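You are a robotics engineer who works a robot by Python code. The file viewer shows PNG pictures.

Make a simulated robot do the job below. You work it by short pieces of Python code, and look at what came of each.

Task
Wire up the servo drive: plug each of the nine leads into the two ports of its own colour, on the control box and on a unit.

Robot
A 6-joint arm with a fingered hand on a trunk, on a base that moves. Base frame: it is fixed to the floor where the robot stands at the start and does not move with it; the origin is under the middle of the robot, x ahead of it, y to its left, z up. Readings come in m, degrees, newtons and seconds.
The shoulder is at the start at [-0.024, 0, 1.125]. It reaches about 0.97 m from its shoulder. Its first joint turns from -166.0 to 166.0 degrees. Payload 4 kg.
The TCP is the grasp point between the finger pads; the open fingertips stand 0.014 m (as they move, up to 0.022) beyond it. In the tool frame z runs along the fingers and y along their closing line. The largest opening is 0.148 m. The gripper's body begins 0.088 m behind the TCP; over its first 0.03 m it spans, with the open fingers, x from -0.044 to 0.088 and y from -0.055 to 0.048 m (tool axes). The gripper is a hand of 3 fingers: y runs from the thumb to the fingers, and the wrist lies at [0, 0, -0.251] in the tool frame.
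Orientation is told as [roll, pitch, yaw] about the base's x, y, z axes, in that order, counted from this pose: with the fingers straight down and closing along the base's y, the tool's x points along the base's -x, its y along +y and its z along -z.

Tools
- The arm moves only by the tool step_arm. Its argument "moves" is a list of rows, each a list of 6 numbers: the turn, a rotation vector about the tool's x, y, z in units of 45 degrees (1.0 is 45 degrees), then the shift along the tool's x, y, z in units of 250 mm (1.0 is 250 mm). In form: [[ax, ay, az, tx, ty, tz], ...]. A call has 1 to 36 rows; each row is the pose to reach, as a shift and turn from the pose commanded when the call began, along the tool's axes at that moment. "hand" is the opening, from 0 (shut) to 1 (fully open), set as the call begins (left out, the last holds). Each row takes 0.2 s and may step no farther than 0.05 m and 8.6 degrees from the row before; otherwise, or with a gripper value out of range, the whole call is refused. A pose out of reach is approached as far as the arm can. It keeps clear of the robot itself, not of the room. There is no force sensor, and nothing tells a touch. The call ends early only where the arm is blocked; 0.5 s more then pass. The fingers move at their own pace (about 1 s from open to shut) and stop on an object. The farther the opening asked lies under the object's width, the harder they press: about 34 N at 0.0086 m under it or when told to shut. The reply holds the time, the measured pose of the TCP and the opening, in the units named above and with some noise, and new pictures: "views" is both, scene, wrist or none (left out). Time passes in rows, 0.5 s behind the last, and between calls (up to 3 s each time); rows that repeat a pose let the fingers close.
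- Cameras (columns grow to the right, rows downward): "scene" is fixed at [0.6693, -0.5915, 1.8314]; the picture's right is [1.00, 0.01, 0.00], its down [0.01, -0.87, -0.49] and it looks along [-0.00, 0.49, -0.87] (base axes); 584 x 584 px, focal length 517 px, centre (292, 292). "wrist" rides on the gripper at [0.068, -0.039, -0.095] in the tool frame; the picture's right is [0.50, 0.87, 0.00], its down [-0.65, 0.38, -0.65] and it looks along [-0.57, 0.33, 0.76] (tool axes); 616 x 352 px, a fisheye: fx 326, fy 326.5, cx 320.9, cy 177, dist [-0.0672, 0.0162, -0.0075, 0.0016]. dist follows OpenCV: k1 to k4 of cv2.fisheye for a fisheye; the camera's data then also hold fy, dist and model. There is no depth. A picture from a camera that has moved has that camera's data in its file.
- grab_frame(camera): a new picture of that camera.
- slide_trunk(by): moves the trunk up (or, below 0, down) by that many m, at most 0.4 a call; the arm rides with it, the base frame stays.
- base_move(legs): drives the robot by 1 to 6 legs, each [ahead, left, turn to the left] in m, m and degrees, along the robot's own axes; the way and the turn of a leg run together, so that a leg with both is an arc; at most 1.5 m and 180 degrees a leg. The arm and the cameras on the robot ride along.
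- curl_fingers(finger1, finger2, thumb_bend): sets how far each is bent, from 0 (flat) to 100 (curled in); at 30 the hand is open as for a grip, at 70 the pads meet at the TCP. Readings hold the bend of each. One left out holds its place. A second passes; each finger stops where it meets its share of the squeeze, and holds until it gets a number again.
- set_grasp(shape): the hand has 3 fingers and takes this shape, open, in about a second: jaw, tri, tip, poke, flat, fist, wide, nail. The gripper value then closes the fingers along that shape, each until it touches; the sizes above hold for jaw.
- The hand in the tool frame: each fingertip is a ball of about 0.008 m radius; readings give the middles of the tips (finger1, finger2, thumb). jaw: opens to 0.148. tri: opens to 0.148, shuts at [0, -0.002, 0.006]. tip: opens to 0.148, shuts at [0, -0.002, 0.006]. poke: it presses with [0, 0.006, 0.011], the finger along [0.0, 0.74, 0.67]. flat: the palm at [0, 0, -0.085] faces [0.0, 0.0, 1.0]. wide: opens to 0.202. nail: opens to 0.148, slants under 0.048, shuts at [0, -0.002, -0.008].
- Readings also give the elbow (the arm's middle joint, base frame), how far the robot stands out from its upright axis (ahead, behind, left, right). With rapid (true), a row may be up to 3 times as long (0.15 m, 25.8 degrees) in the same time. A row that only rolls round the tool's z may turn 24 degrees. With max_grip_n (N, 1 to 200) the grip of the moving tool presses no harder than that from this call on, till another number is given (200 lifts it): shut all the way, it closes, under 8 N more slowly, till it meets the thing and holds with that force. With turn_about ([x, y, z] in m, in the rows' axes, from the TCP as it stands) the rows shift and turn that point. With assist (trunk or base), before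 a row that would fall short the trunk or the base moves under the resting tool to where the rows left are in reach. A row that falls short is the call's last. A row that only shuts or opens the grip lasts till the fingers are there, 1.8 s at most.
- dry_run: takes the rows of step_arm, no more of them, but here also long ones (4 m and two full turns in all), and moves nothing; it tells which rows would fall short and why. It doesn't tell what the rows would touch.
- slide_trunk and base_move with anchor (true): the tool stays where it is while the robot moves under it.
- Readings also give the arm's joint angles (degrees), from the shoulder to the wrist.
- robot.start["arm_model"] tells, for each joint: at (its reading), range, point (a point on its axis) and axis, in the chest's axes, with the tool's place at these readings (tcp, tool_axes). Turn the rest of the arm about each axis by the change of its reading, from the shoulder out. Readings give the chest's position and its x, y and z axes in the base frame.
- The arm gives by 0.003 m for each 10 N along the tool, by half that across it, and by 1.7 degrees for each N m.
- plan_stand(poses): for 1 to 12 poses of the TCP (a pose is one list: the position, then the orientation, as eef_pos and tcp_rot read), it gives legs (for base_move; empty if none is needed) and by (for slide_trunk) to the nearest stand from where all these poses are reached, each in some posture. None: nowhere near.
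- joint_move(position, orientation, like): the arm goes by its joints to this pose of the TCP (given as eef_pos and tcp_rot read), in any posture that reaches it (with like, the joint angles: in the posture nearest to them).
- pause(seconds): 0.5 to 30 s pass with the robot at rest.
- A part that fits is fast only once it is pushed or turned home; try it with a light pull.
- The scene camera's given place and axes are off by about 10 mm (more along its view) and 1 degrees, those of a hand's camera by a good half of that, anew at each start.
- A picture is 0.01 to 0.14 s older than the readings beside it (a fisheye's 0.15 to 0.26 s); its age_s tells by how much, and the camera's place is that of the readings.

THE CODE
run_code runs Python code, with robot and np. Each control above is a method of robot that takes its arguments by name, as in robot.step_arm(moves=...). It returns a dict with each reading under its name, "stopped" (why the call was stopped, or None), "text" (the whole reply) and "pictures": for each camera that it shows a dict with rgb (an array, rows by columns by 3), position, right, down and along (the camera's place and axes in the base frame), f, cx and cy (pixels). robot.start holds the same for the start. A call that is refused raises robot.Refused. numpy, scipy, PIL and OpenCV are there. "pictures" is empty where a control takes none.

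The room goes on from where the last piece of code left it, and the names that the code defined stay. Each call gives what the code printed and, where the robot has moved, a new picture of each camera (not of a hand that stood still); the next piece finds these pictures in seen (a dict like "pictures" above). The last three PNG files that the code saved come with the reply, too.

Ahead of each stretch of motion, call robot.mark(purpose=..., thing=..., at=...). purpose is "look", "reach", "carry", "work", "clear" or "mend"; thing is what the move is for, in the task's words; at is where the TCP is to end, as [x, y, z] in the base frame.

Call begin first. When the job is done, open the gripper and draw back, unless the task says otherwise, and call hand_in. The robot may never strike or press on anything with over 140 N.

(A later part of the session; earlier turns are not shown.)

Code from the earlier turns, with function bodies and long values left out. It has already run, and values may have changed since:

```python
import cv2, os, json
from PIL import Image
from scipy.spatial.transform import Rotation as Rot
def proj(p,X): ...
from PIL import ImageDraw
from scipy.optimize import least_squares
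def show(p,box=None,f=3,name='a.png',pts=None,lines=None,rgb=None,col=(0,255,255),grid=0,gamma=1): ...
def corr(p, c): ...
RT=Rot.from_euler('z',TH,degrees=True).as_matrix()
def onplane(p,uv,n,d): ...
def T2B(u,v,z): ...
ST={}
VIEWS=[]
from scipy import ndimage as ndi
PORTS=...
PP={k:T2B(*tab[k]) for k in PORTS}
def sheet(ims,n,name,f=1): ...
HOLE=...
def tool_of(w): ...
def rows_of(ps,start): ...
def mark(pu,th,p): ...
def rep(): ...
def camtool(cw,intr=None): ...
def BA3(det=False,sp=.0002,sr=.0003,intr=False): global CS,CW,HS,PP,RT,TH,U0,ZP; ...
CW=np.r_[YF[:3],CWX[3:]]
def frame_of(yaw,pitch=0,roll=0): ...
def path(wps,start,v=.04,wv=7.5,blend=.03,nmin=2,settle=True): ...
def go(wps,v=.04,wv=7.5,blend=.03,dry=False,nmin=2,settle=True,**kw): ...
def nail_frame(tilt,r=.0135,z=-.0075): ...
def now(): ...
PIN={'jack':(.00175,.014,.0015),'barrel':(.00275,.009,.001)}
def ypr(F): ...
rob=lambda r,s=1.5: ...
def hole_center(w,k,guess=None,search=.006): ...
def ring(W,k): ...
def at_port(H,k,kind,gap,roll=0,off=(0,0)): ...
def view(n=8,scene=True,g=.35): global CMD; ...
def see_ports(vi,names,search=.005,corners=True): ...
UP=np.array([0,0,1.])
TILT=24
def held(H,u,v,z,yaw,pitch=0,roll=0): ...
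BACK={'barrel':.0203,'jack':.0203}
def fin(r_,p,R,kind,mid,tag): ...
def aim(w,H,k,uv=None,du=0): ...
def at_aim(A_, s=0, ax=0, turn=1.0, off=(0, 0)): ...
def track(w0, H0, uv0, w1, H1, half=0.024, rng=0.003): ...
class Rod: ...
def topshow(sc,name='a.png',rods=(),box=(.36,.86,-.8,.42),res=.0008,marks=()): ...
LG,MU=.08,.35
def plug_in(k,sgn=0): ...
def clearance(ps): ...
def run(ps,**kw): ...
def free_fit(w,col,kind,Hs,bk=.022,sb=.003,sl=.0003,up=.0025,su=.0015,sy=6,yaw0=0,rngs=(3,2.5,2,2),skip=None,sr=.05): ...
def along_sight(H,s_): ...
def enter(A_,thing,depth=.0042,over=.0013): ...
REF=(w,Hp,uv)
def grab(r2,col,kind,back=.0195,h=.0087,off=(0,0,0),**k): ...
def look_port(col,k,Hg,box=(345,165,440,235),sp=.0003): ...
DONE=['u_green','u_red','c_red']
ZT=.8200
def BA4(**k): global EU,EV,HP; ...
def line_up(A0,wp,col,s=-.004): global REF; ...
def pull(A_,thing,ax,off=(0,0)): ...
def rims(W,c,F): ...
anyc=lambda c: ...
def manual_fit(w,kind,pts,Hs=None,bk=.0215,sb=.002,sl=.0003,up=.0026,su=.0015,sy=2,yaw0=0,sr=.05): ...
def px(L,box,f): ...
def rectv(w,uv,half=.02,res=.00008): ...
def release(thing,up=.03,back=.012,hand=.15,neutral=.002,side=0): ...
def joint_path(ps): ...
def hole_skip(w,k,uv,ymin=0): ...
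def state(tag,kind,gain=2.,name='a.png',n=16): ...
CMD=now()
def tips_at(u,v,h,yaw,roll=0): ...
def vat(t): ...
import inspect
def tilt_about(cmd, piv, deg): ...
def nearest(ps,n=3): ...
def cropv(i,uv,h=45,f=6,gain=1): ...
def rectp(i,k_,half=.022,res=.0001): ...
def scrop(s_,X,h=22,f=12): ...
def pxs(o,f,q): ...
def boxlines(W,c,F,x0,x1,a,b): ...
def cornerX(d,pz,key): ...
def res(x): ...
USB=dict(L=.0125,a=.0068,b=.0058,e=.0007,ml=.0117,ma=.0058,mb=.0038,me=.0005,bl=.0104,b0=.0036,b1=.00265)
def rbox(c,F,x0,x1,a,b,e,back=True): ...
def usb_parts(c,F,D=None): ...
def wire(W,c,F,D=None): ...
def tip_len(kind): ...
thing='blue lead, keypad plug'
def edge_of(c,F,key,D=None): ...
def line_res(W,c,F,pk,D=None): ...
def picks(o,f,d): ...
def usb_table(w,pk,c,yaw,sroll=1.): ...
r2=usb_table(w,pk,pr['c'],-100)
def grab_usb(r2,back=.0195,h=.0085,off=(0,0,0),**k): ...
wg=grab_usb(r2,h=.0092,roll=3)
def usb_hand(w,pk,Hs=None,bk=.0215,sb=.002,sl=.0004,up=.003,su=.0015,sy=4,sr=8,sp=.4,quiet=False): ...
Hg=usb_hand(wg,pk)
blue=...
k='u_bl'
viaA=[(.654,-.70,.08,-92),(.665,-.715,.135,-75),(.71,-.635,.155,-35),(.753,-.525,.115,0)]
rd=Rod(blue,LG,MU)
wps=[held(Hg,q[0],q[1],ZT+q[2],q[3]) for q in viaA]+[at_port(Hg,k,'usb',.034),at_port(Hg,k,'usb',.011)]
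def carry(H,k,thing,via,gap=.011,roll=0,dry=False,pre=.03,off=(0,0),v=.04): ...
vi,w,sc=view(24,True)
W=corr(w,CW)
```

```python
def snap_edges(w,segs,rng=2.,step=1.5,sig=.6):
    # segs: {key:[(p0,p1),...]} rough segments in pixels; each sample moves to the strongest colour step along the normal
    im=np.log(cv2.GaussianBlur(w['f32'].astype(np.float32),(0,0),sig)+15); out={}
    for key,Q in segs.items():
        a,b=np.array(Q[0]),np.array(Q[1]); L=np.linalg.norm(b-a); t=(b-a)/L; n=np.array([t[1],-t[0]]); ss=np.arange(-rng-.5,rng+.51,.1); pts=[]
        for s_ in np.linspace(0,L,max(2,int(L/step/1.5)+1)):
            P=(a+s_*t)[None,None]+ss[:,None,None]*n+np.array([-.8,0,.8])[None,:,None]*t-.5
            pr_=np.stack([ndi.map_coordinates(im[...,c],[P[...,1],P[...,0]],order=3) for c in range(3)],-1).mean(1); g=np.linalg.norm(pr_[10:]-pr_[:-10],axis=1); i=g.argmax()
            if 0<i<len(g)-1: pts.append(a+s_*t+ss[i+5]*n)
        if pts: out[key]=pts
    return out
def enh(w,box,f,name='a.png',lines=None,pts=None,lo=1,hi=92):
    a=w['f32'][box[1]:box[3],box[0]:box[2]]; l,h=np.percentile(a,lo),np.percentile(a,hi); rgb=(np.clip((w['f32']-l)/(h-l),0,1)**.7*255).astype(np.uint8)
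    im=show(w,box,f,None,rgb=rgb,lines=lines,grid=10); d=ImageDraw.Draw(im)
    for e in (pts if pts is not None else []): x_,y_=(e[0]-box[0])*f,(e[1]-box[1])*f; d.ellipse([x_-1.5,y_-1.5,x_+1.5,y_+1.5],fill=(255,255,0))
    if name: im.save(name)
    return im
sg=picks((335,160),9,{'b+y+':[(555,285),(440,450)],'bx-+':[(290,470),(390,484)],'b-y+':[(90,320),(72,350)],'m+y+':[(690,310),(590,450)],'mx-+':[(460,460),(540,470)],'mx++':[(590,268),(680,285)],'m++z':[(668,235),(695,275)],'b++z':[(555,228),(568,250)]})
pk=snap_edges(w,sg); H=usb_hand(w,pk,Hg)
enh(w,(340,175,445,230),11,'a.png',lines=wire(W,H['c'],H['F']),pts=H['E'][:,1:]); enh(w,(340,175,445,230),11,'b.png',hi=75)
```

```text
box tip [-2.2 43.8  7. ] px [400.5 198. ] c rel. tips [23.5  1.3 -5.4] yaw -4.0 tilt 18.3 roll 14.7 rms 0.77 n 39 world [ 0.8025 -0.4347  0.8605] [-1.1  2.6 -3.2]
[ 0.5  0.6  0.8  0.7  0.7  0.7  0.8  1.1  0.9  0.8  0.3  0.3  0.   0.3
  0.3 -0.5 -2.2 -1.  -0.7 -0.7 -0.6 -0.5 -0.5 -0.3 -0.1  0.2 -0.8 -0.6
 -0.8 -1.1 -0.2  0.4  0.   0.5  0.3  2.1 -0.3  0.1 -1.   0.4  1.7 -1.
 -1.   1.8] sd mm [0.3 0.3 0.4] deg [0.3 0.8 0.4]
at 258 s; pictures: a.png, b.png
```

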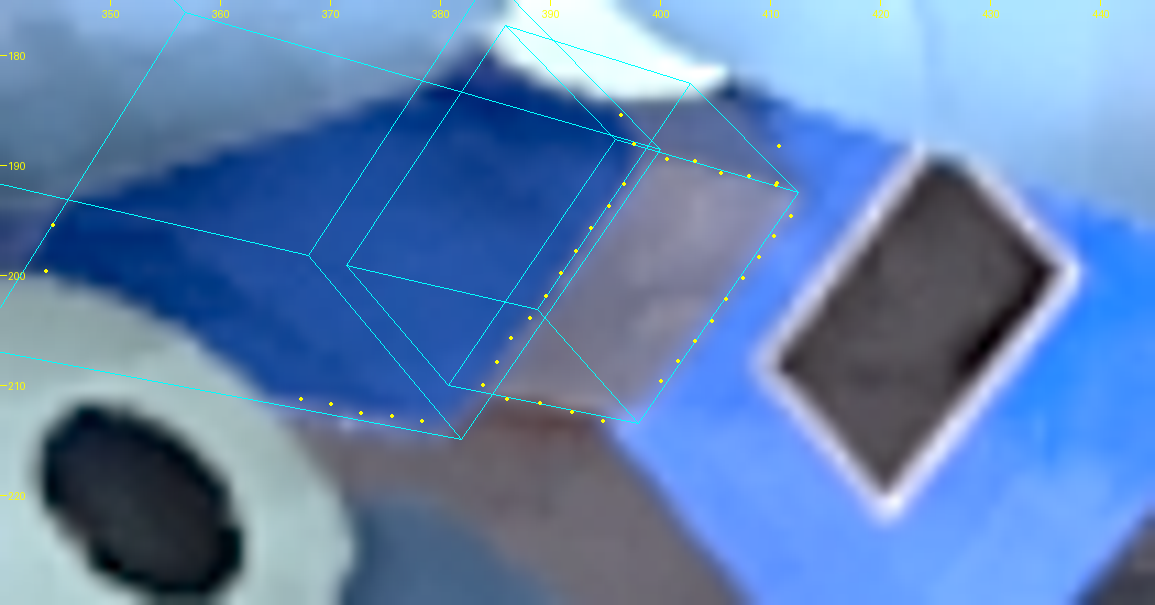

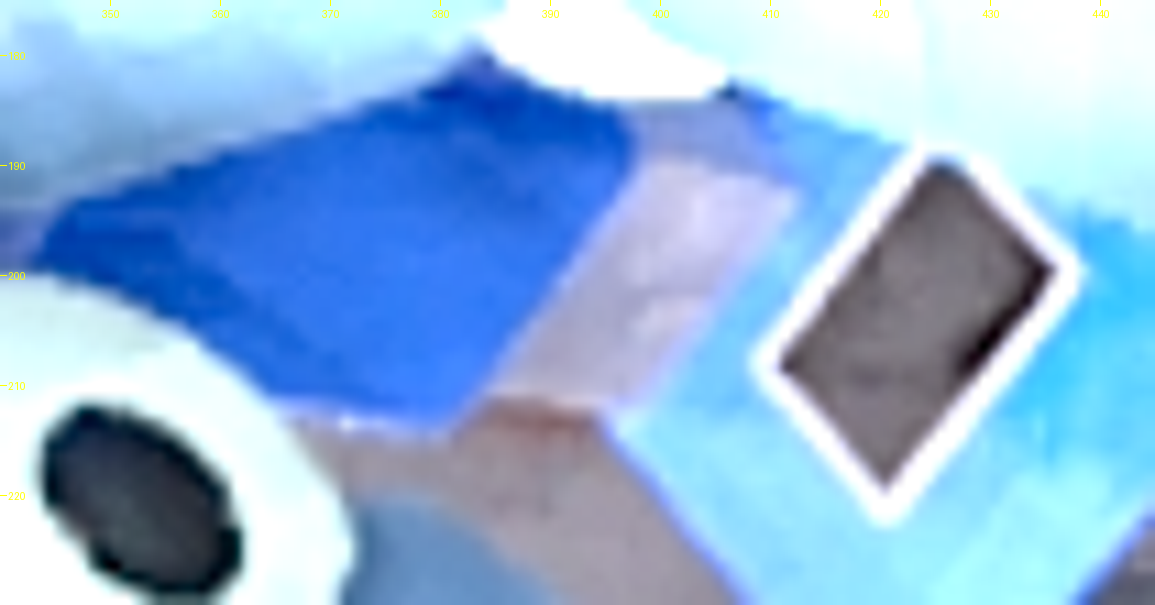

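```python
w_port=w; pk_port=pk
ihov=[i for i,(a,b) in enumerate(VIEWS) if abs(a['st']['clock']-248)<1.5][0]; whov=VIEWS[ihov][0]
pk_hov=snap_edges(whov,picks((250,90),7,{'bx++':[(490,605),(680,612)],'b-y+':[(468,625),(425,680)],'b+y+':[(750,645),(700,700)],'m+y+':[(850,655),(800,710)],'mx-+':[(720,722),(780,720)],'b--z':[(358,650),(376,690)]}))
pk_hov[1]=picks((250,90),7,{1:[(290,535),(380,535),(280,612),(340,635)]})[1]
pk_g=snap_edges(wg,picks((300,140),8,{'bx++':[(590,352),(730,383)],'b+y+':[(748,415),(650,555)],'bx-+':[(555,580),(610,581)],'b-y+':[(350,425),(335,450)],'m+y+':[(848,438),(775,545)],'mx-+':[(680,566),(740,572)],'mx++':[(790,392),(845,409)],'m++z':[(820,345),(860,392)]}))
w75=VIEWS[75][0]
pk75=snap_edges(w75,picks((445,72),16,{'bx++':[(550,465),(800,575)],'b-y+':[(480,490),(340,690)],'b+y+':[(820,620),(680,800)],'b--z':[(125,545),(265,705)],'b-y-':[(320,225),(260,300)],'m+y+':[(905,660),(775,795)],'bx+-':[(420,240),(620,345)],'m++z':[(860,555),(915,610)]}))
keys=['L','a','b','ml','ma','mb']; d0=np.array([.0122,.0068,.0058,.0117,.006,.004])
def hand_prior(w,c,F,bk=.0215,sb=.002,sl=.0005,up=.003,su=.0012):
    p,R=tool_of(w); mid=np.array(w['st']['fingertips'][:2]).mean(0); Ft=R.T@F; l=np.array([1.,0,0])-Ft[:,0]*Ft[0,0]; q=(mid-R.T@(c-p))@np.array([Ft[:,0],l,np.cross(Ft[:,0],l)]).T
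    return [q[1]/sl,(q[2]-up)/su,(q[0]+bk)/sb]
sets=[(w75,pk75,T2B(.664,-.631,ZT+.0058),frame_of(-90),0),(whov,pk_hov,r2['c'],r2['F'],0),(wg,pk_g,Hg['c'],Hg['F'],1),(w_port,pk_port,H['c'],H['F'],1)]
Ws=[corr(s_[0],CW) for s_ in sets]
def unpack(x):
    D=dict(USB); D.update(zip(keys,d0+x[:6])); return D,[(s_[2]+y[:3],Rot.from_rotvec(y[3:]*20).as_matrix()@s_[3]) for s_,y in zip(sets,x[6:].reshape(-1,6))]
def res(x):
    D,P=unpack(x); out=[x[:6]/.0008]
    for s_,W_,(c,F) in zip(sets,Ws,P):
        out.append(rob(line_res(W_,c,F,s_[1],D)/.5,1.5)); out.append(hand_prior(s_[0],c,F) if s_[4] else [(c[2]-ZT-D['b'])/.0005,F[2,0]/.01,F[2,1]/.01])
    return np.concatenate(out)
o=least_squares(res,np.zeros(30),x_scale=.001); D,P=unpack(o.x); print({k_:round(D[k_]*1000,2) for k_ in keys},np.sqrt(np.diag(np.linalg.inv(o.jac.T@o.jac)))[:6].round(5),o.cost*2,len(o.fun))
ims=[]
for s_,W_,(c,F) in zip(sets,Ws,P):
    print((c@RT).round(4),ypr(F).round(1),np.round(hand_prior(s_[0],c,F),1) if s_[4] else '',line_res(W_,c,F,s_[1],D).round(1))
    uv=proj(W_,c+.005*F[:,0])[0].astype(int); ims.append(np.array(enh(s_[0],(uv[0]-42,uv[1]-28,uv[0]+42,uv[1]+28),8,None,lines=wire(W_,c,F,D),pts=[q for Q in s_[1].values() for q in Q],hi=99)))
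sheet(ims,2,'a.png')
```

```text
{'L': np.float64(11.85), 'a': np.float64(6.43), 'b': np.float64(5.91), 'ml': np.float64(12.56), 'ma': np.float64(5.97), 'mb': np.float64(3.84)} [1.4e-04 6.0e-05 1.0e-04 3.8e-04 8.0e-05 2.4e-04] 116.23849473026465 186
[ 0.6637 -0.6303  0.8257] [-89.8  -0.2   1. ]  [-0.2 -0.3 -0.6 -0.2 -0.4 -0.3 -0.3 -0.3  0.8  0.8  1.   0.   0.1  0.3
  0.2 -0.4 -0.5 -0.5 -0.5 -0.6 -0.5 -0.4  0.1  0.2  0.2  0.1 -0.   0.
 -0.5 -0.2 -0.4  0.5  0.3  0.4  0.8  0.9  0.8  0.2  1.7  1.9  1.7  1.7
  1.4 -0.3  0.   0.3]
[ 0.6557 -0.6005  0.8262] [-95.7   0.4   0.3]  [-0.  -0.8 -0.6 -0.3  0.9  1.4 -1.1 -0.9 -0.6 -0.3  0.5  0.7  0.7  0.3
  0.2 -1.7 -0.  -0.1 -0.2 -0.1 -0.   0.2  0.3 -0.  -0.2 -0.2 -0.2  0.
 -0.3 -0.1  0.1  0.4 -0.3 -0.1  0.1  0.2  0.4 -1.6 -0.1]
[ 0.6543 -0.5968  0.8295] [-101.3    2.7   -8. ] [-0.2  0.6 -0. ] [ 0.   0.1  0.4 -0.1  0.  -0.2  0.1  0.   0.1 -0.1  0.1  0.2  0.1  0.1
  0.2 -0.  -0.1 -0.3 -0.3 -0.3 -0.   0.4 -0.4  1.9 -0.2 -0.1 -0.2 -0.1
 -0.2  0.2  0.   0.3  0.3  0.4 -0.4  0.2  0.   0.2 -0.3 -0.2 -0.  -0.1
 -0.1  0.1]
[ 0.8011 -0.4343  0.8613] [-1.1  2.1 -2.4] [-0.9  1.3 -0.4] [ 0.1  0.1  0.3  0.1  0.1  0.   0.1  0.4  0.2  0.1  0.1  0.1 -0.2  0.
  0.1 -0.1 -1.9 -0.5 -0.3 -0.3 -0.2 -0.1 -0.2  0.   0.2  0.4 -0.2  0.
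 -0.2 -0.5 -0.3  0.2 -0.1  0.3  0.1  1.6 -0.8  1.6  0.6]
at 258 s; pictures: a.png
```

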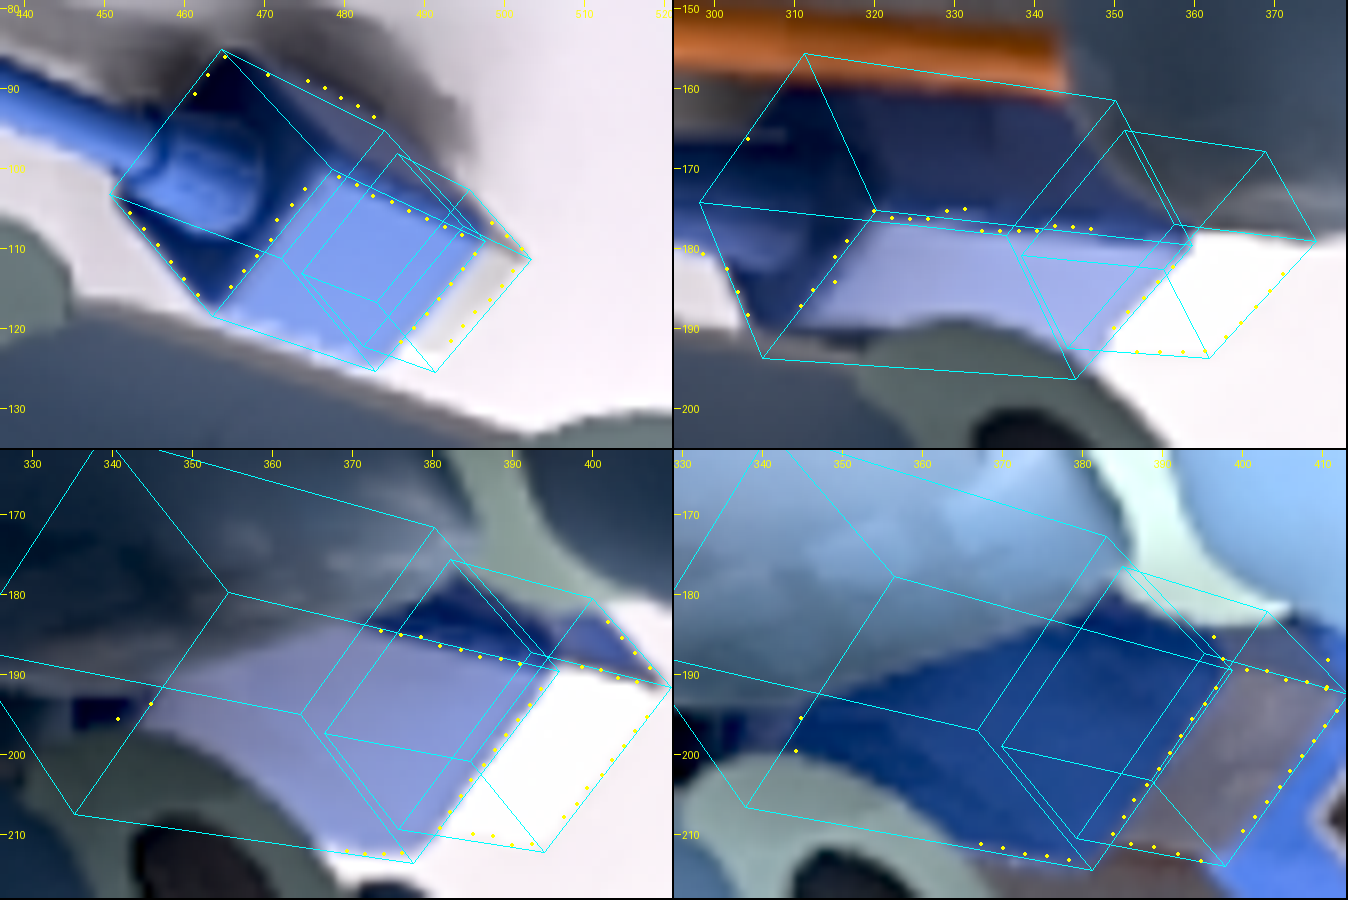

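```python
USB.update({k_:float(D[k_]) for k_ in keys}); PIN['usb']=(.005,USB['ml'],.0005)
for key in('b-y+','m++z','b++z'): pk[key]=pk[key][:1] if key=='b-y+' else pk[key]
def usb_hand(w,pk,Hs=None,bk=.0215,sb=.002,sl=.0005,up=.003,su=.0012,sy=4,sr=15,sp=.45):
    p,R=tool_of(w); W=corr(w,CW); mid=np.array(w['st']['fingertips'][:2]).mean(0); F0=nail_frame(TILT-2)[1] if Hs is None else Hs['Ft']; c0=mid+F0@[bk,0,-up] if Hs is None else Hs['ct']
    def cf(x): return p+R@(c0+x[:3]),R@Rot.from_rotvec(x[3:]*20).as_matrix()@F0
    def f(x):
        c,F=cf(x); Ft=R.T@F
        return np.r_[rob(line_res(W,c,F,pk)/sp,1.5),hand_prior(w,c,F,bk,sb,sl,up,su),Ft[0,0]/np.radians(sy),Ft[0,2]/np.radians(sr)]
    o=least_squares(f,np.zeros(6),x_scale=.001); c,F=cf(o.x); E=np.array([(0,)+tuple(q) for Q in pk.values() for q in Q]); r_=dict(c=c,F=F,E=E,W=W,n=len(E),rms=np.sqrt(np.mean(o.fun[:len(E)]**2))*sp,pk=pk)
    cov=np.linalg.inv(o.jac.T@o.jac); r_=fin(r_,p,R,'usb',mid,'box'); r_['piv']=r_['ct']-r_['Ft'][:,0]*BACK['usb']
    print('priors',o.fun[len(E):].round(1),'sd mm',(np.sqrt(np.diag(cov))[:3]*1000).round(1),'deg',np.degrees(np.sqrt(np.diag(cov))[3:]*20).round(1)); return r_
H=usb_hand(w,pk,H)
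def hole_edges(w,k,uv,sides='tblr'):
    # centre of a square hole from its dark inner edges
    W=corr(w,CW); X0=onplane(W,np.array([uv]),RT[:,0],U0)[0]; a,b=HOLE[k]; P=lambda y,z:proj(W,X0+y*RT[:,1]+z*UP)[0]
    im=np.log(cv2.GaussianBlur(w['f32'].astype(np.float32).mean(2),(0,0),.5)+10); out={}
    for s_ in sides:
        ds=np.arange(-.0018,.0018,.00005); pr_=[]
        for d in ds:
            q=[P(t*a,sg_*(b+d)) if s_ in'tb' else P(sg_*(a+d),t*b) for sg_ in[1 if s_ in'tl' else -1] for t in np.linspace(-.5,.3,7)]; q=np.array(q)-.5
            pr_.append(ndi.map_coordinates(im,[q[:,1],q[:,0]],order=3).mean())
        pr_=np.array(pr_); g=pr_[6:]-pr_[:-6]; out[s_]=ds[3+g.argmax()]
    print({k_:round(v*1000,2) for k_,v in out.items()})
    dz=(out['t']-out['b'])/2 if 't' in out and 'b' in out else out.get('t',-out.get('b',0)); dy=(out['l']-out['r'])/2 if 'l' in out and 'r' in out else out.get('l',-out.get('r',0))
    return P(dy,dz)
uv,s_,Xc=hole_center(w,k,search=.004); uv2=hole_edges(w,k,uv); print(uv,uv2)
A0=aim(w,H,k,uv2)
enh(w,(340,175,445,230),11,'a.png',lines=wire(W,H['c'],H['F'])+[ring(W,k)-proj(W,PP[k])+uv2],pts=H['E'][:,1:])
nearest([at_aim(A0,0,USB['ml']+.0065)])
```

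```text
box tip [-1.5 43.1  6. ] px [400.7 198. ] c rel. tips [22.1  1.6 -4.3] yaw -4.0 tilt 18.7 roll 13.6 rms 0.32 n 38 world [ 0.801  -0.4343  0.8614] [-1.   2.2 -2.1]
priors [-1.   1.3 -0.3 -1.   0.9] sd mm [0.4 0.4 0.5] deg [0.3 1.  0.4]
{'t': np.float64(-0.2), 'b': np.float64(-0.5), 'l': np.float64(-0.45), 'r': np.float64(-0.5)}
[422.88592898 203.86594519] [423.09902945 204.03178178]
hole px [423.1 204. ] score 1.00 map off [0. 0. 1.] tip-hole [-15.9   -0.28  -2.03] ray [ 0.83 -0.3  -0.47]
[([-0.048, 0.027, -0.043, 0.011], 'gap -0.0024 h 0.062'), ([-0.034, 0.02, -0.02, 0.009], 'gap -0.0002 h 0.044'), ([0.0, 0.028, -0.039, 0.009], 'gap 0.0007 h 0.072')]
at 258 s; pictures: a.png
```

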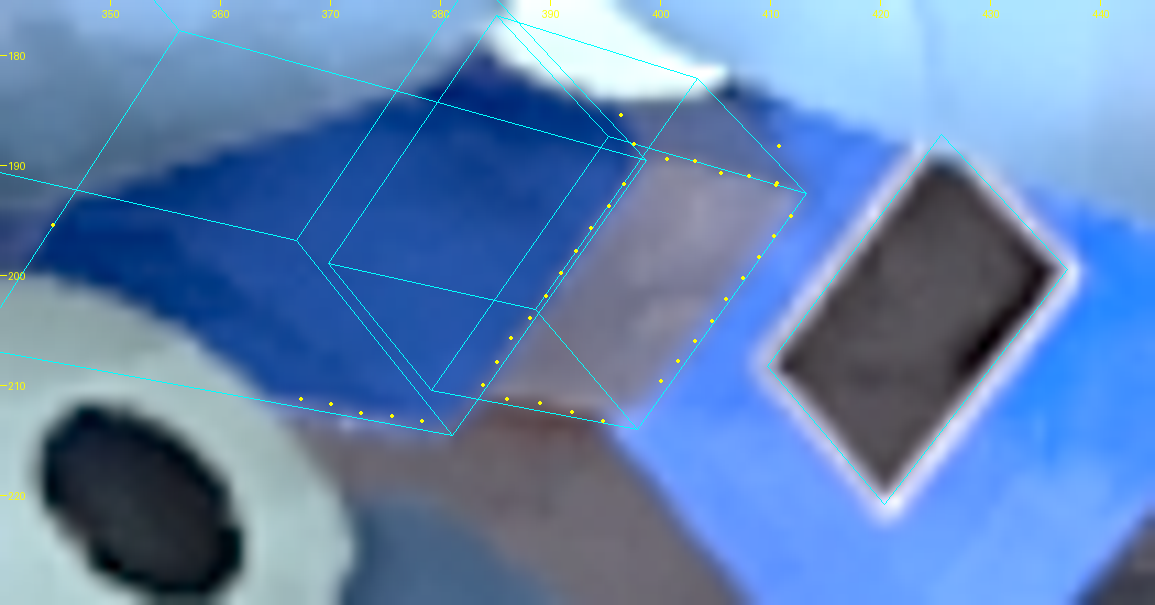

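```python
def usb_segs(W,c,F):
    sg={}
    for key,(t0,t1) in {'b+y+':(.08,.9),'bx-+':(.68,.92),'m+y+':(.1,.88),'mx-+':(.32,.85),'mx++':(.35,.85)}.items():
        E=edge_of(c,F,key); sg[key]=list(proj(W,np.array([E[0]+(E[1]-E[0])*t for t in(t0,t1)])))
    return sg
def usb_again(w,Hp,rng=1.8,drop=(),**kw):
    p,R=tool_of(w); W=corr(w,CW); sg=usb_segs(W,p+R@Hp['ct'],R@Hp['Ft']); pk=snap_edges(w,{a:b for a,b in sg.items() if a not in drop},rng=rng)
    return usb_hand(w,pk,Hp,bk=(Hp['ct']-Hp['mid'])@Hp['Ft'][:,0],sb=.0005,up=-(Hp['ct']-Hp['mid'])@np.cross(Hp['Ft'][:,0],np.array([1.,0,0]))/np.linalg.norm(np.cross(Hp['Ft'][:,0],np.array([1.,0,0]))),su=.0006,**kw)
def line_up_usb(A0,wp,s=-.004,hi=92):
    global REF
    Hp=A0['H']; go([at_aim(A0,s)],v=.006,nmin=4)
    vi,w,sc=view(20,False,None); rep(); uv=track(wp,Hp,A0['uv'],w,Hp); W=corr(w,CW)
    H2=usb_again(w,Hp); A_=aim(w,Hp,A0['k'],uv); print('tip px before',proj(camtool(CW),Hp['tip']).round(1))
    enh(w,(355,175,440,230),13,'a.png',lines=wire(W,H2['c'],H2['F'])[6:]+[ring(W,A0['k'])-proj(W,PP[A0['k']])+uv],pts=H2['E'][:,1:],hi=hi); enh(w,(355,175,440,230),13,'b.png',hi=hi); REF=(w,Hp,uv); return A_,H2,w
A1,H2,w1=line_up_usb(A0,w)
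```

```text
tcp(T) [ 0.7953 -0.4335  0.8579] err mm [ 0.2 -0.7 -0.1] deg [-0.12 -0.3  -0.07] q [24.4, 29.1, 0.0, 86.8, 35.9, 47.0, -48.6] bend [76.0, 76.0, 100.0] tips [[0.0091, 0.0011, -0.0137], [-0.0065, 0.0002, -0.0127], [0.0007, 0.0283, -0.0395]]
track 0.93 [-0.51 -0.92] [400.22 196.73]
box tip [-1.2 43.5  6.4] px [401.5 197.2] c rel. tips [22.6  0.8 -3.4] yaw -3.3 tilt 20.3 roll 9.4 rms 0.24 n 25 world [ 0.8141 -0.434   0.8667] [ 1.  -1.1  4.1]
priors [-0.5 -1.8 -1.  -0.8  0.6] sd mm [0.3 0.3 0.4] deg [0.6 1.  0.6]
hole px [400.2 196.7] score 1.00 map off [ 0.  -0.5  0.1] tip-hole [-3.18  0.95  2.92] ray [ 0.78 -0.29 -0.56]
tip px before [[400.7 198. ]]
at 259 s; pictures: scene, wrist, a.png, b.png
```

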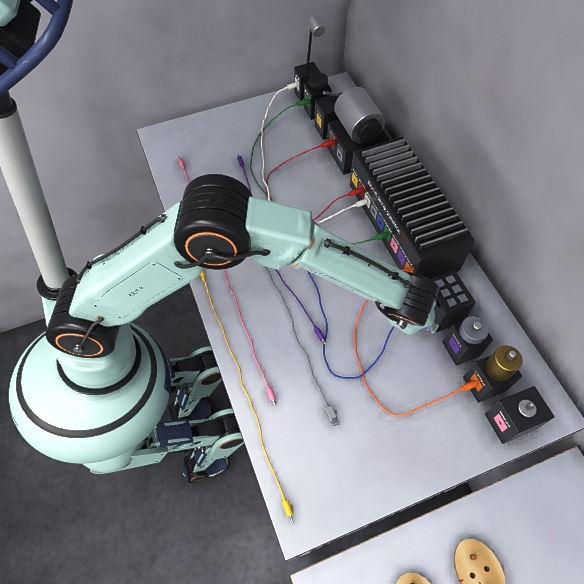

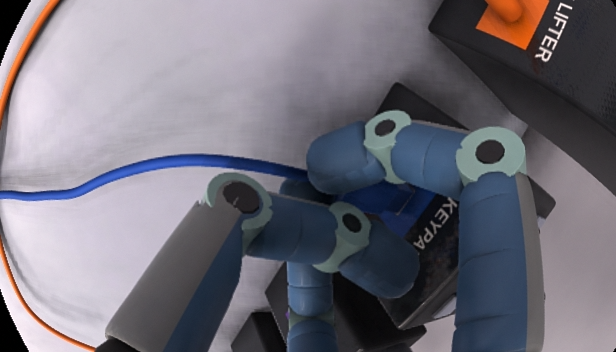

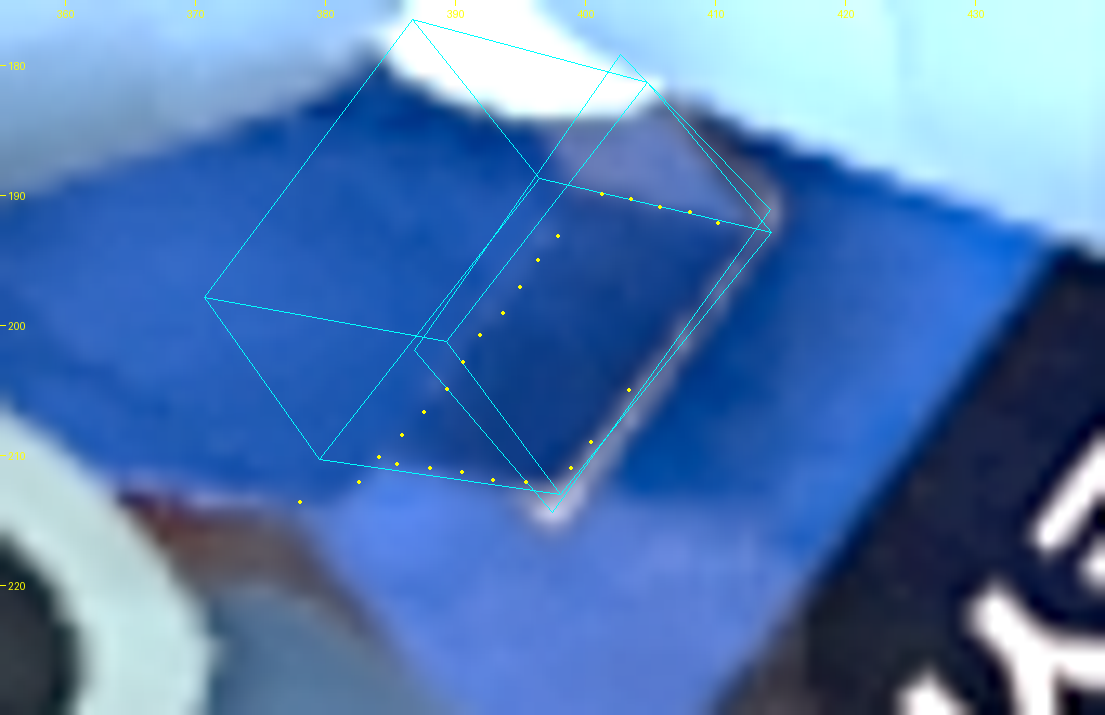

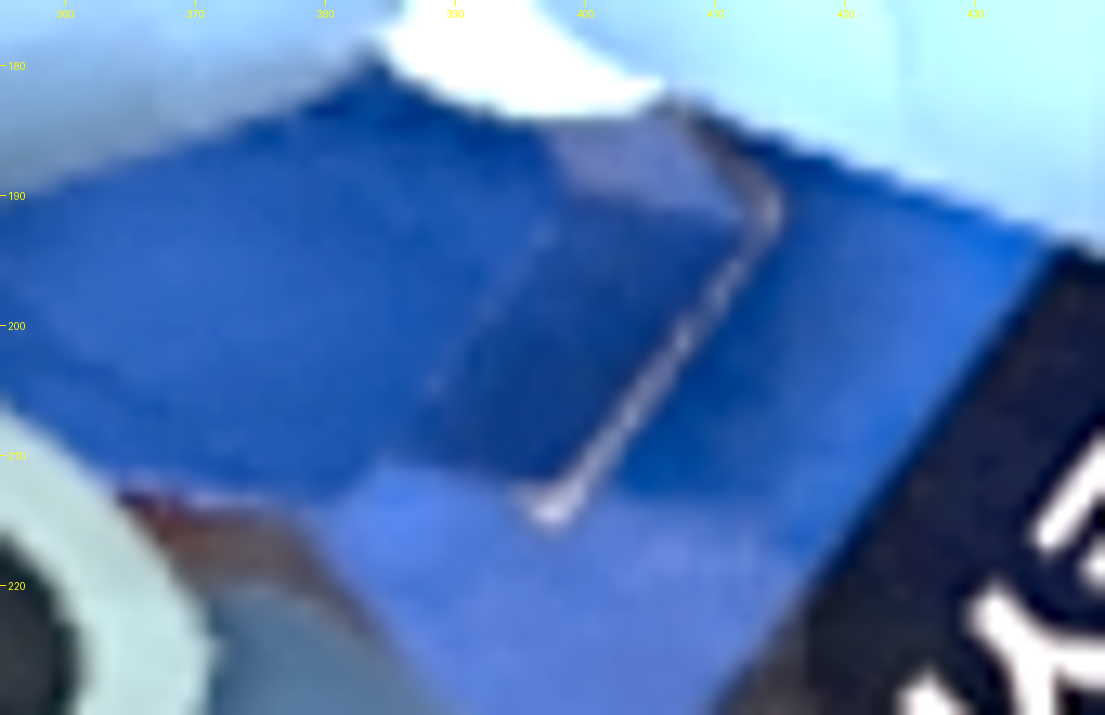

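```python
def state_usb(tag,name='a.png',n=16,hi=92):
    vi,w,sc=view(n,True,None); rep(); uv=track(REF[0],REF[1],REF[2],w,REF[1]); W=corr(w,CW); Xh=onplane(W,np.array([uv]),RT[:,0],U0)[0]; c=Xh-RT[:,0]*USB['L']
    p,R=tool_of(w); print(tag,'flush centre rel. tips',((c-(p+R@np.array(w['st']['fingertips'][:2]).mean(0)))@RT*1000).round(1))
    b=(345,165,430,230); a=np.array(enh(w,b,8,None,lines=boxlines(W,c,frame_of(0),-USB['L'],USB['L'],USB['a'],USB['b'])[1:],hi=hi)); r_=np.array(enh(w,b,8,None,hi=hi))
    Image.fromarray(np.hstack([a,r_])).save(name); return w,sc,uv
enter(A1,thing,depth=.0058); w,sc,uv=state_usb('entered')
```

```text
tcp(T) [ 0.8019 -0.434   0.8546] err mm [-2.3 -0.2 -0.5] deg [ 0.08 -0.21 -0.18] q [24.2, 30.5, 0.0, 84.6, 35.1, 47.9, -47.3] bend [76.0, 77.0, 100.0] tips [[0.0089, -0.0002, -0.0145], [-0.0073, -0.0009, -0.0121], [0.0007, 0.0283, -0.0395]]
track 0.96 [ 0.3  -0.27] [396.3  197.46]
entered flush centre rel. tips [32.3  1.9 -3.6]
at 260 s; pictures: scene, wrist, a.png
```

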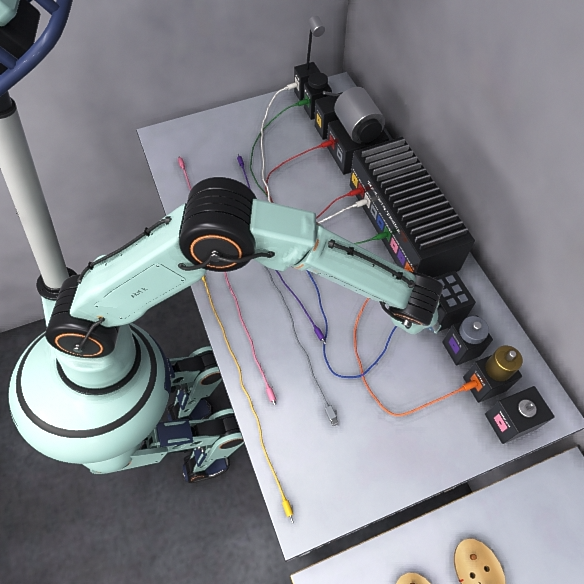

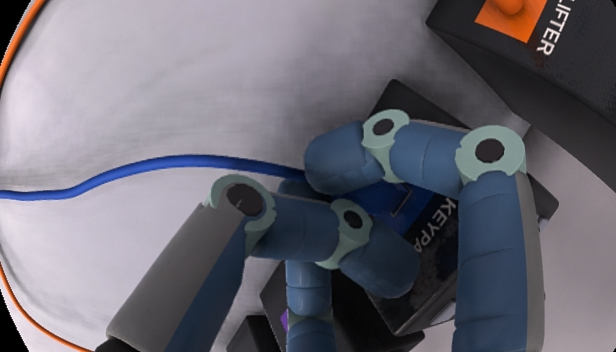

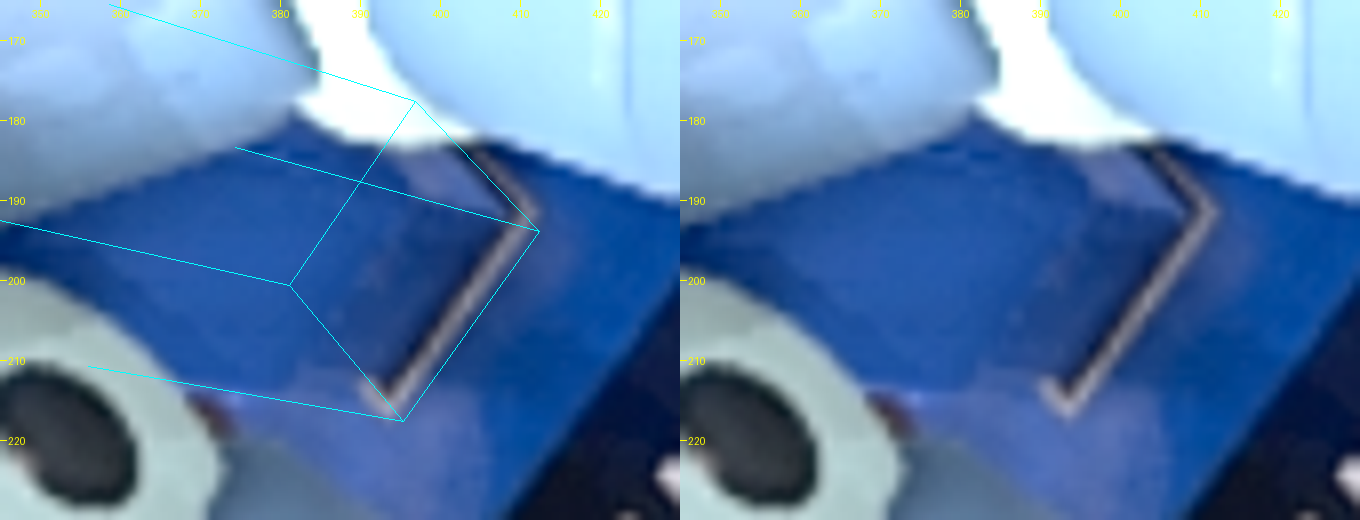

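```python
mid=np.array(ST['fingertips'][:2]).mean(0); off=(.0007,0)
go([tilt_about(at_aim(A1,0,.0135,off=off),mid,1.5)],v=.003,nmin=4); w,sc,uv=state_usb('half')
```

```text
tcp(T) [ 0.8091 -0.4329  0.8555] err mm [-3.   0.2  0.1] deg [ 0.02 -0.07  0.11] q [24.0, 30.9, 0.0, 84.2, 36.3, 47.3, -48.6] bend [77.0, 78.0, 100.0] tips [[0.0094, -0.0014, -0.0148], [-0.0076, -0.0027, -0.015], [0.0007, 0.0283, -0.0395]]
track 0.96 [ 0.37 -0.11] [382.4  194.99]
half flush centre rel. tips [27.4  1.2 -5.2]
at 262 s; pictures: scene, wrist, a.png
```

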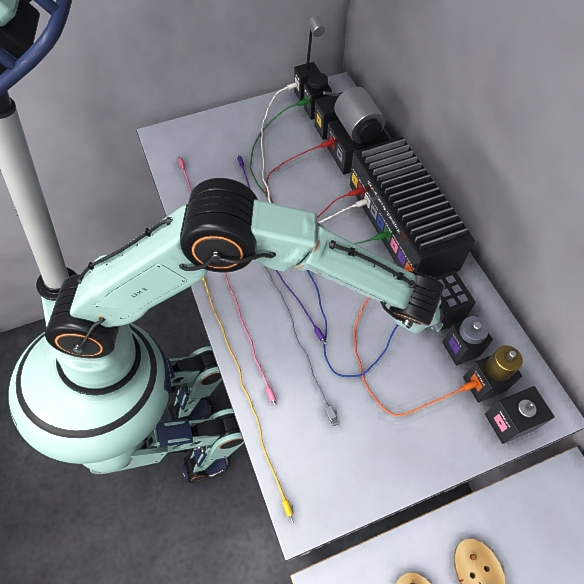

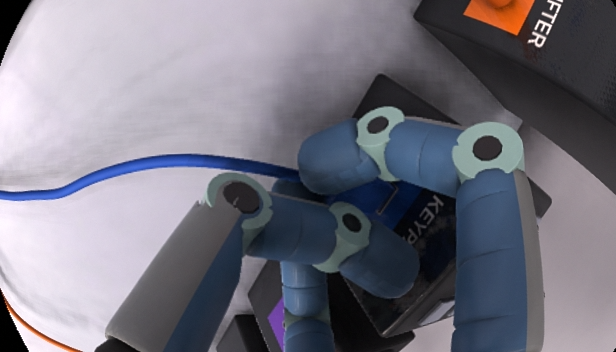

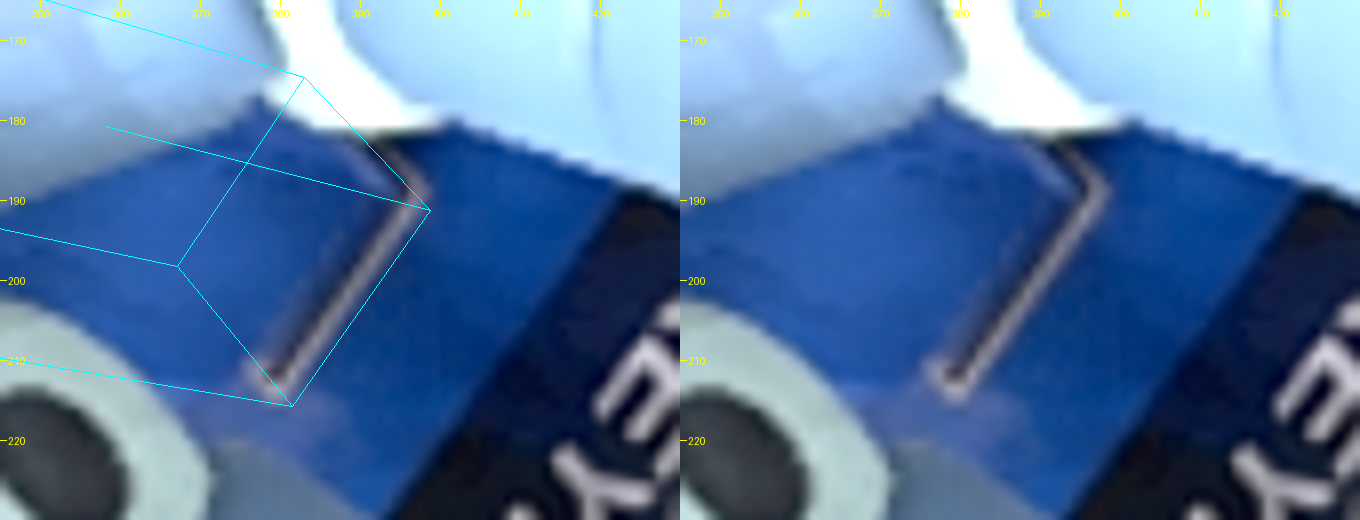

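```python
go([tilt_about(at_aim(A1,0,USB['ml']+.0105,off=off),mid,5)],v=.003,nmin=5); w,sc,uv=state_usb('pressed'); nearest([now()],2)
```

```text
tcp(T) [ 0.818  -0.4331  0.8556] err mm [-4.3 -0.  -0.1] deg [0.29 0.04 0.1 ] q [24.2, 30.9, 0.0, 85.3, 41.0, 44.5, -53.2] bend [78.0, 79.0, 100.0] tips [[0.0103, -0.005, -0.0155], [-0.0068, -0.0045, -0.0167], [0.0007, 0.0283, -0.0395]]
track 0.94 [0.71 0.03] [367.92 188.68]
pressed flush centre rel. tips [22.2  1.2 -4.9]
[([-0.048, 0.027, -0.043, 0.011], 'gap -0.0001 h 0.062'), ([-0.034, 0.02, -0.02, 0.009], 'gap 0.0006 h 0.044')]
at 264 s; pictures: scene, wrist, a.png
```

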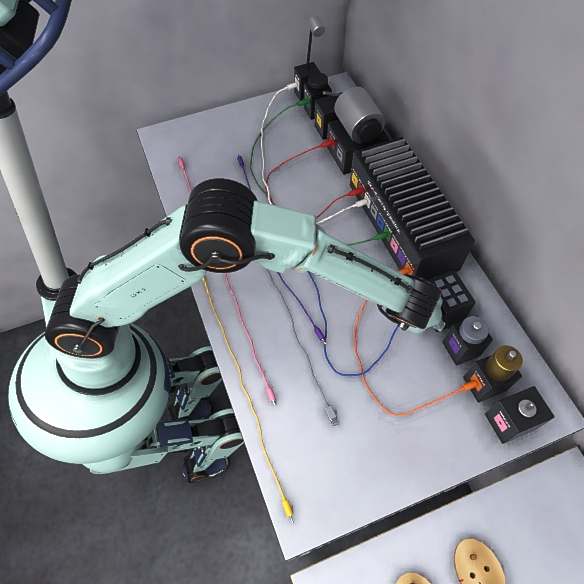

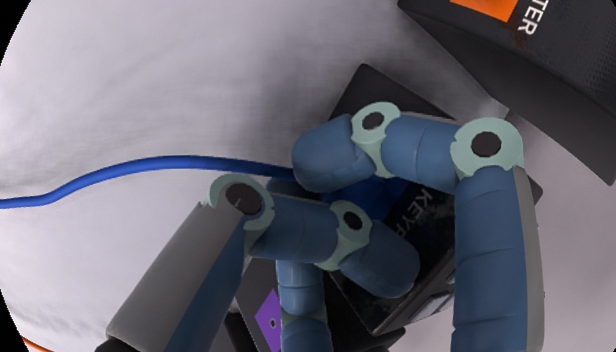

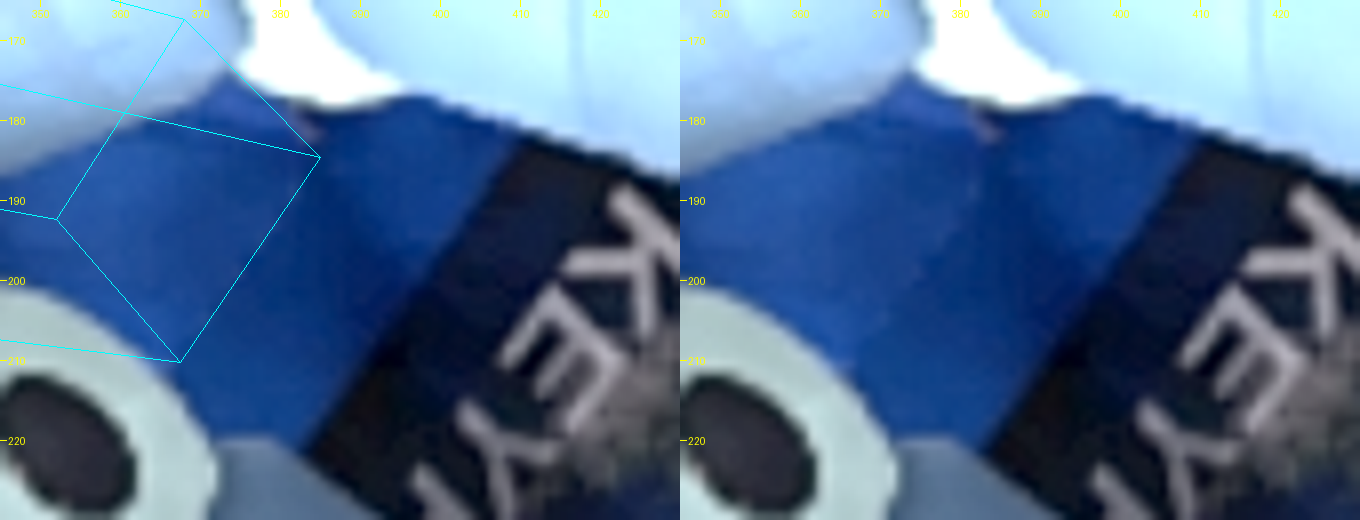

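```python
go([tilt_about(at_aim(A1,0,USB['ml']+.013,off=off),mid,7)],v=.002,nmin=3); w,sc,uv=state_usb('pressed',n=24); nearest([now()],2)
```

```text
tcp(T) [ 0.8188 -0.434   0.8561] err mm [-6.5 -0.9  0.1] deg [0.04 0.04 0.14] q [24.4, 30.4, 0.0, 86.8, 43.8, 42.6, -56.5] bend [78.0, 79.0, 100.0] tips [[0.0104, -0.0068, -0.0171], [-0.0066, -0.007, -0.0171], [0.0007, 0.0283, -0.0395]]
track 0.91 [-0.6  -0.34] [364.18 187.09]
pressed flush centre rel. tips [24.3  0.8 -5.3]
[([-0.034, 0.02, -0.02, 0.009], 'gap 0.0005 h 0.045'), ([-0.048, 0.027, -0.043, 0.011], 'gap 0.0005 h 0.063')]
at 265 s; pictures: scene, wrist, a.png
```

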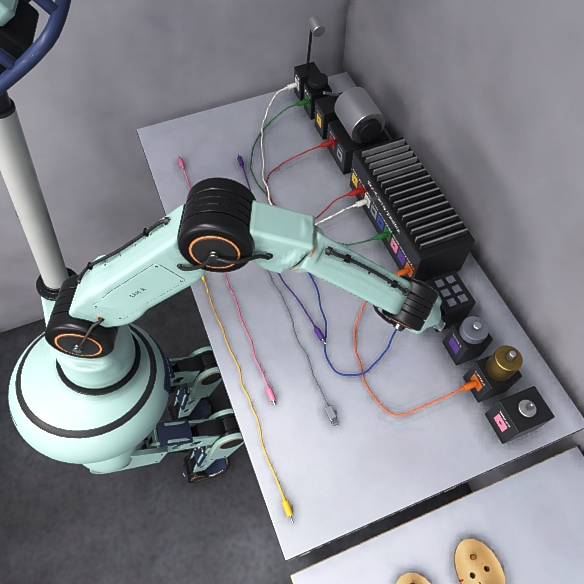

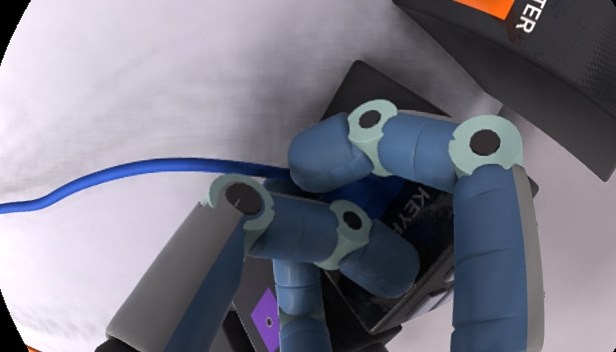

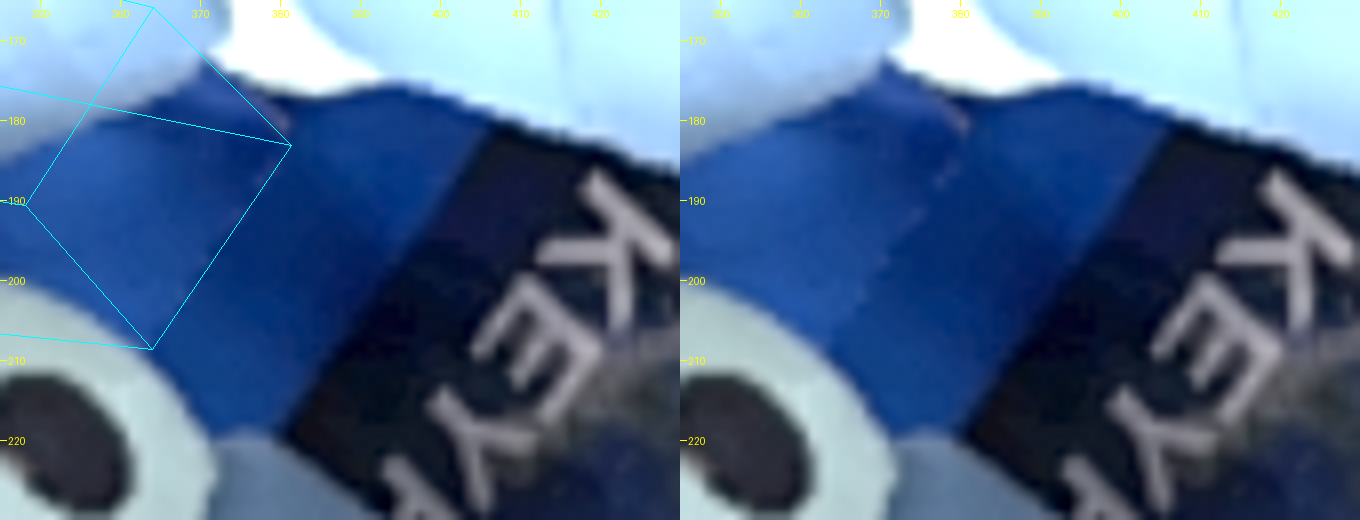

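```python
g=tilt_about(at_aim(A1,0,USB['ml']-.0005,off=off),mid,6); mark('work',thing,g[0]); go([g],v=.006,nmin=4)
w,sc,uv=state_usb('pulled',n=24)
```

```text
tcp(T) [ 0.8123 -0.4336  0.8561] err mm [ 0.7 -0.5  0.3] deg [-0.11 -0.12 -0.03] q [24.6, 29.5, 0.0, 88.1, 43.0, 42.7, -56.0] bend [76.0, 77.0, 100.0] tips [[0.0089, -0.0008, -0.0145], [-0.0076, -0.0004, -0.0144], [0.0007, 0.0283, -0.0395]]
track 0.97 [-0.02  0.16] [375.33 189.52]
pulled flush centre rel. tips [23.6  1.6 -5.1]
at 266 s; pictures: scene, wrist, a.png
```

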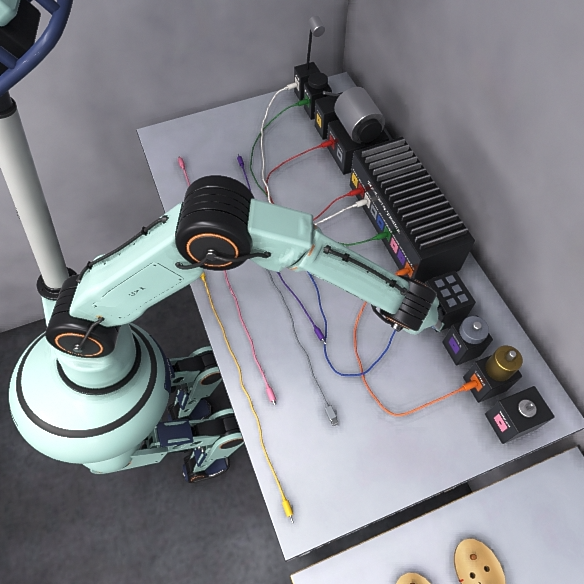

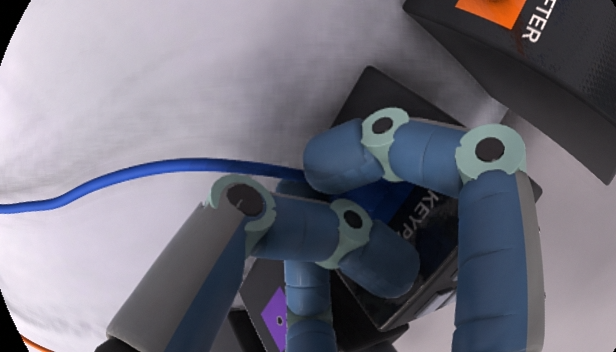

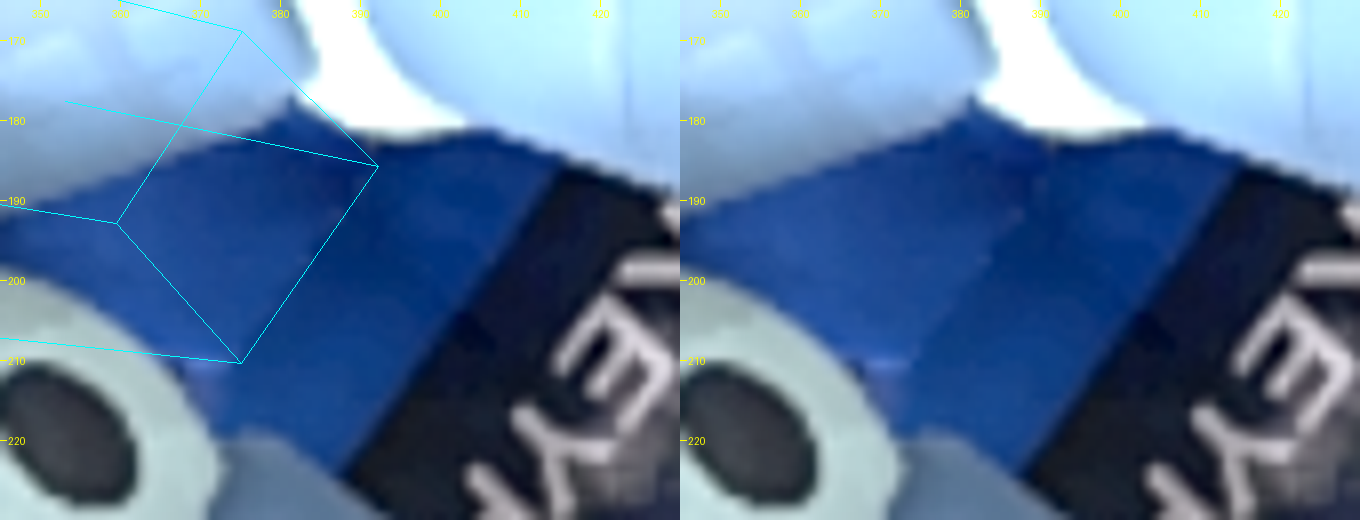

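```python
g=tilt_about(at_aim(A1,0,USB['ml']-.003,off=off),mid,6); go([g],v=.003,nmin=2)
w,sc,uv=state_usb('pulled',n=24)
```

```text
tcp(T) [ 0.8098 -0.4333  0.8552] err mm [ 0.7 -0.2 -0.7] deg [-0.1   0.02  0.  ] q [24.7, 29.3, 0.0, 88.7, 43.3, 42.6, -56.4] bend [76.0, 76.0, 100.0] tips [[0.0087, 0.0012, -0.0129], [-0.0072, 0.0008, -0.0129], [0.0007, 0.0283, -0.0395]]
track 0.95 [-0.22 -0.75] [378.4  191.27]
pulled flush centre rel. tips [24.   0.6 -4.4]
at 267 s; pictures: scene, wrist, a.png
```

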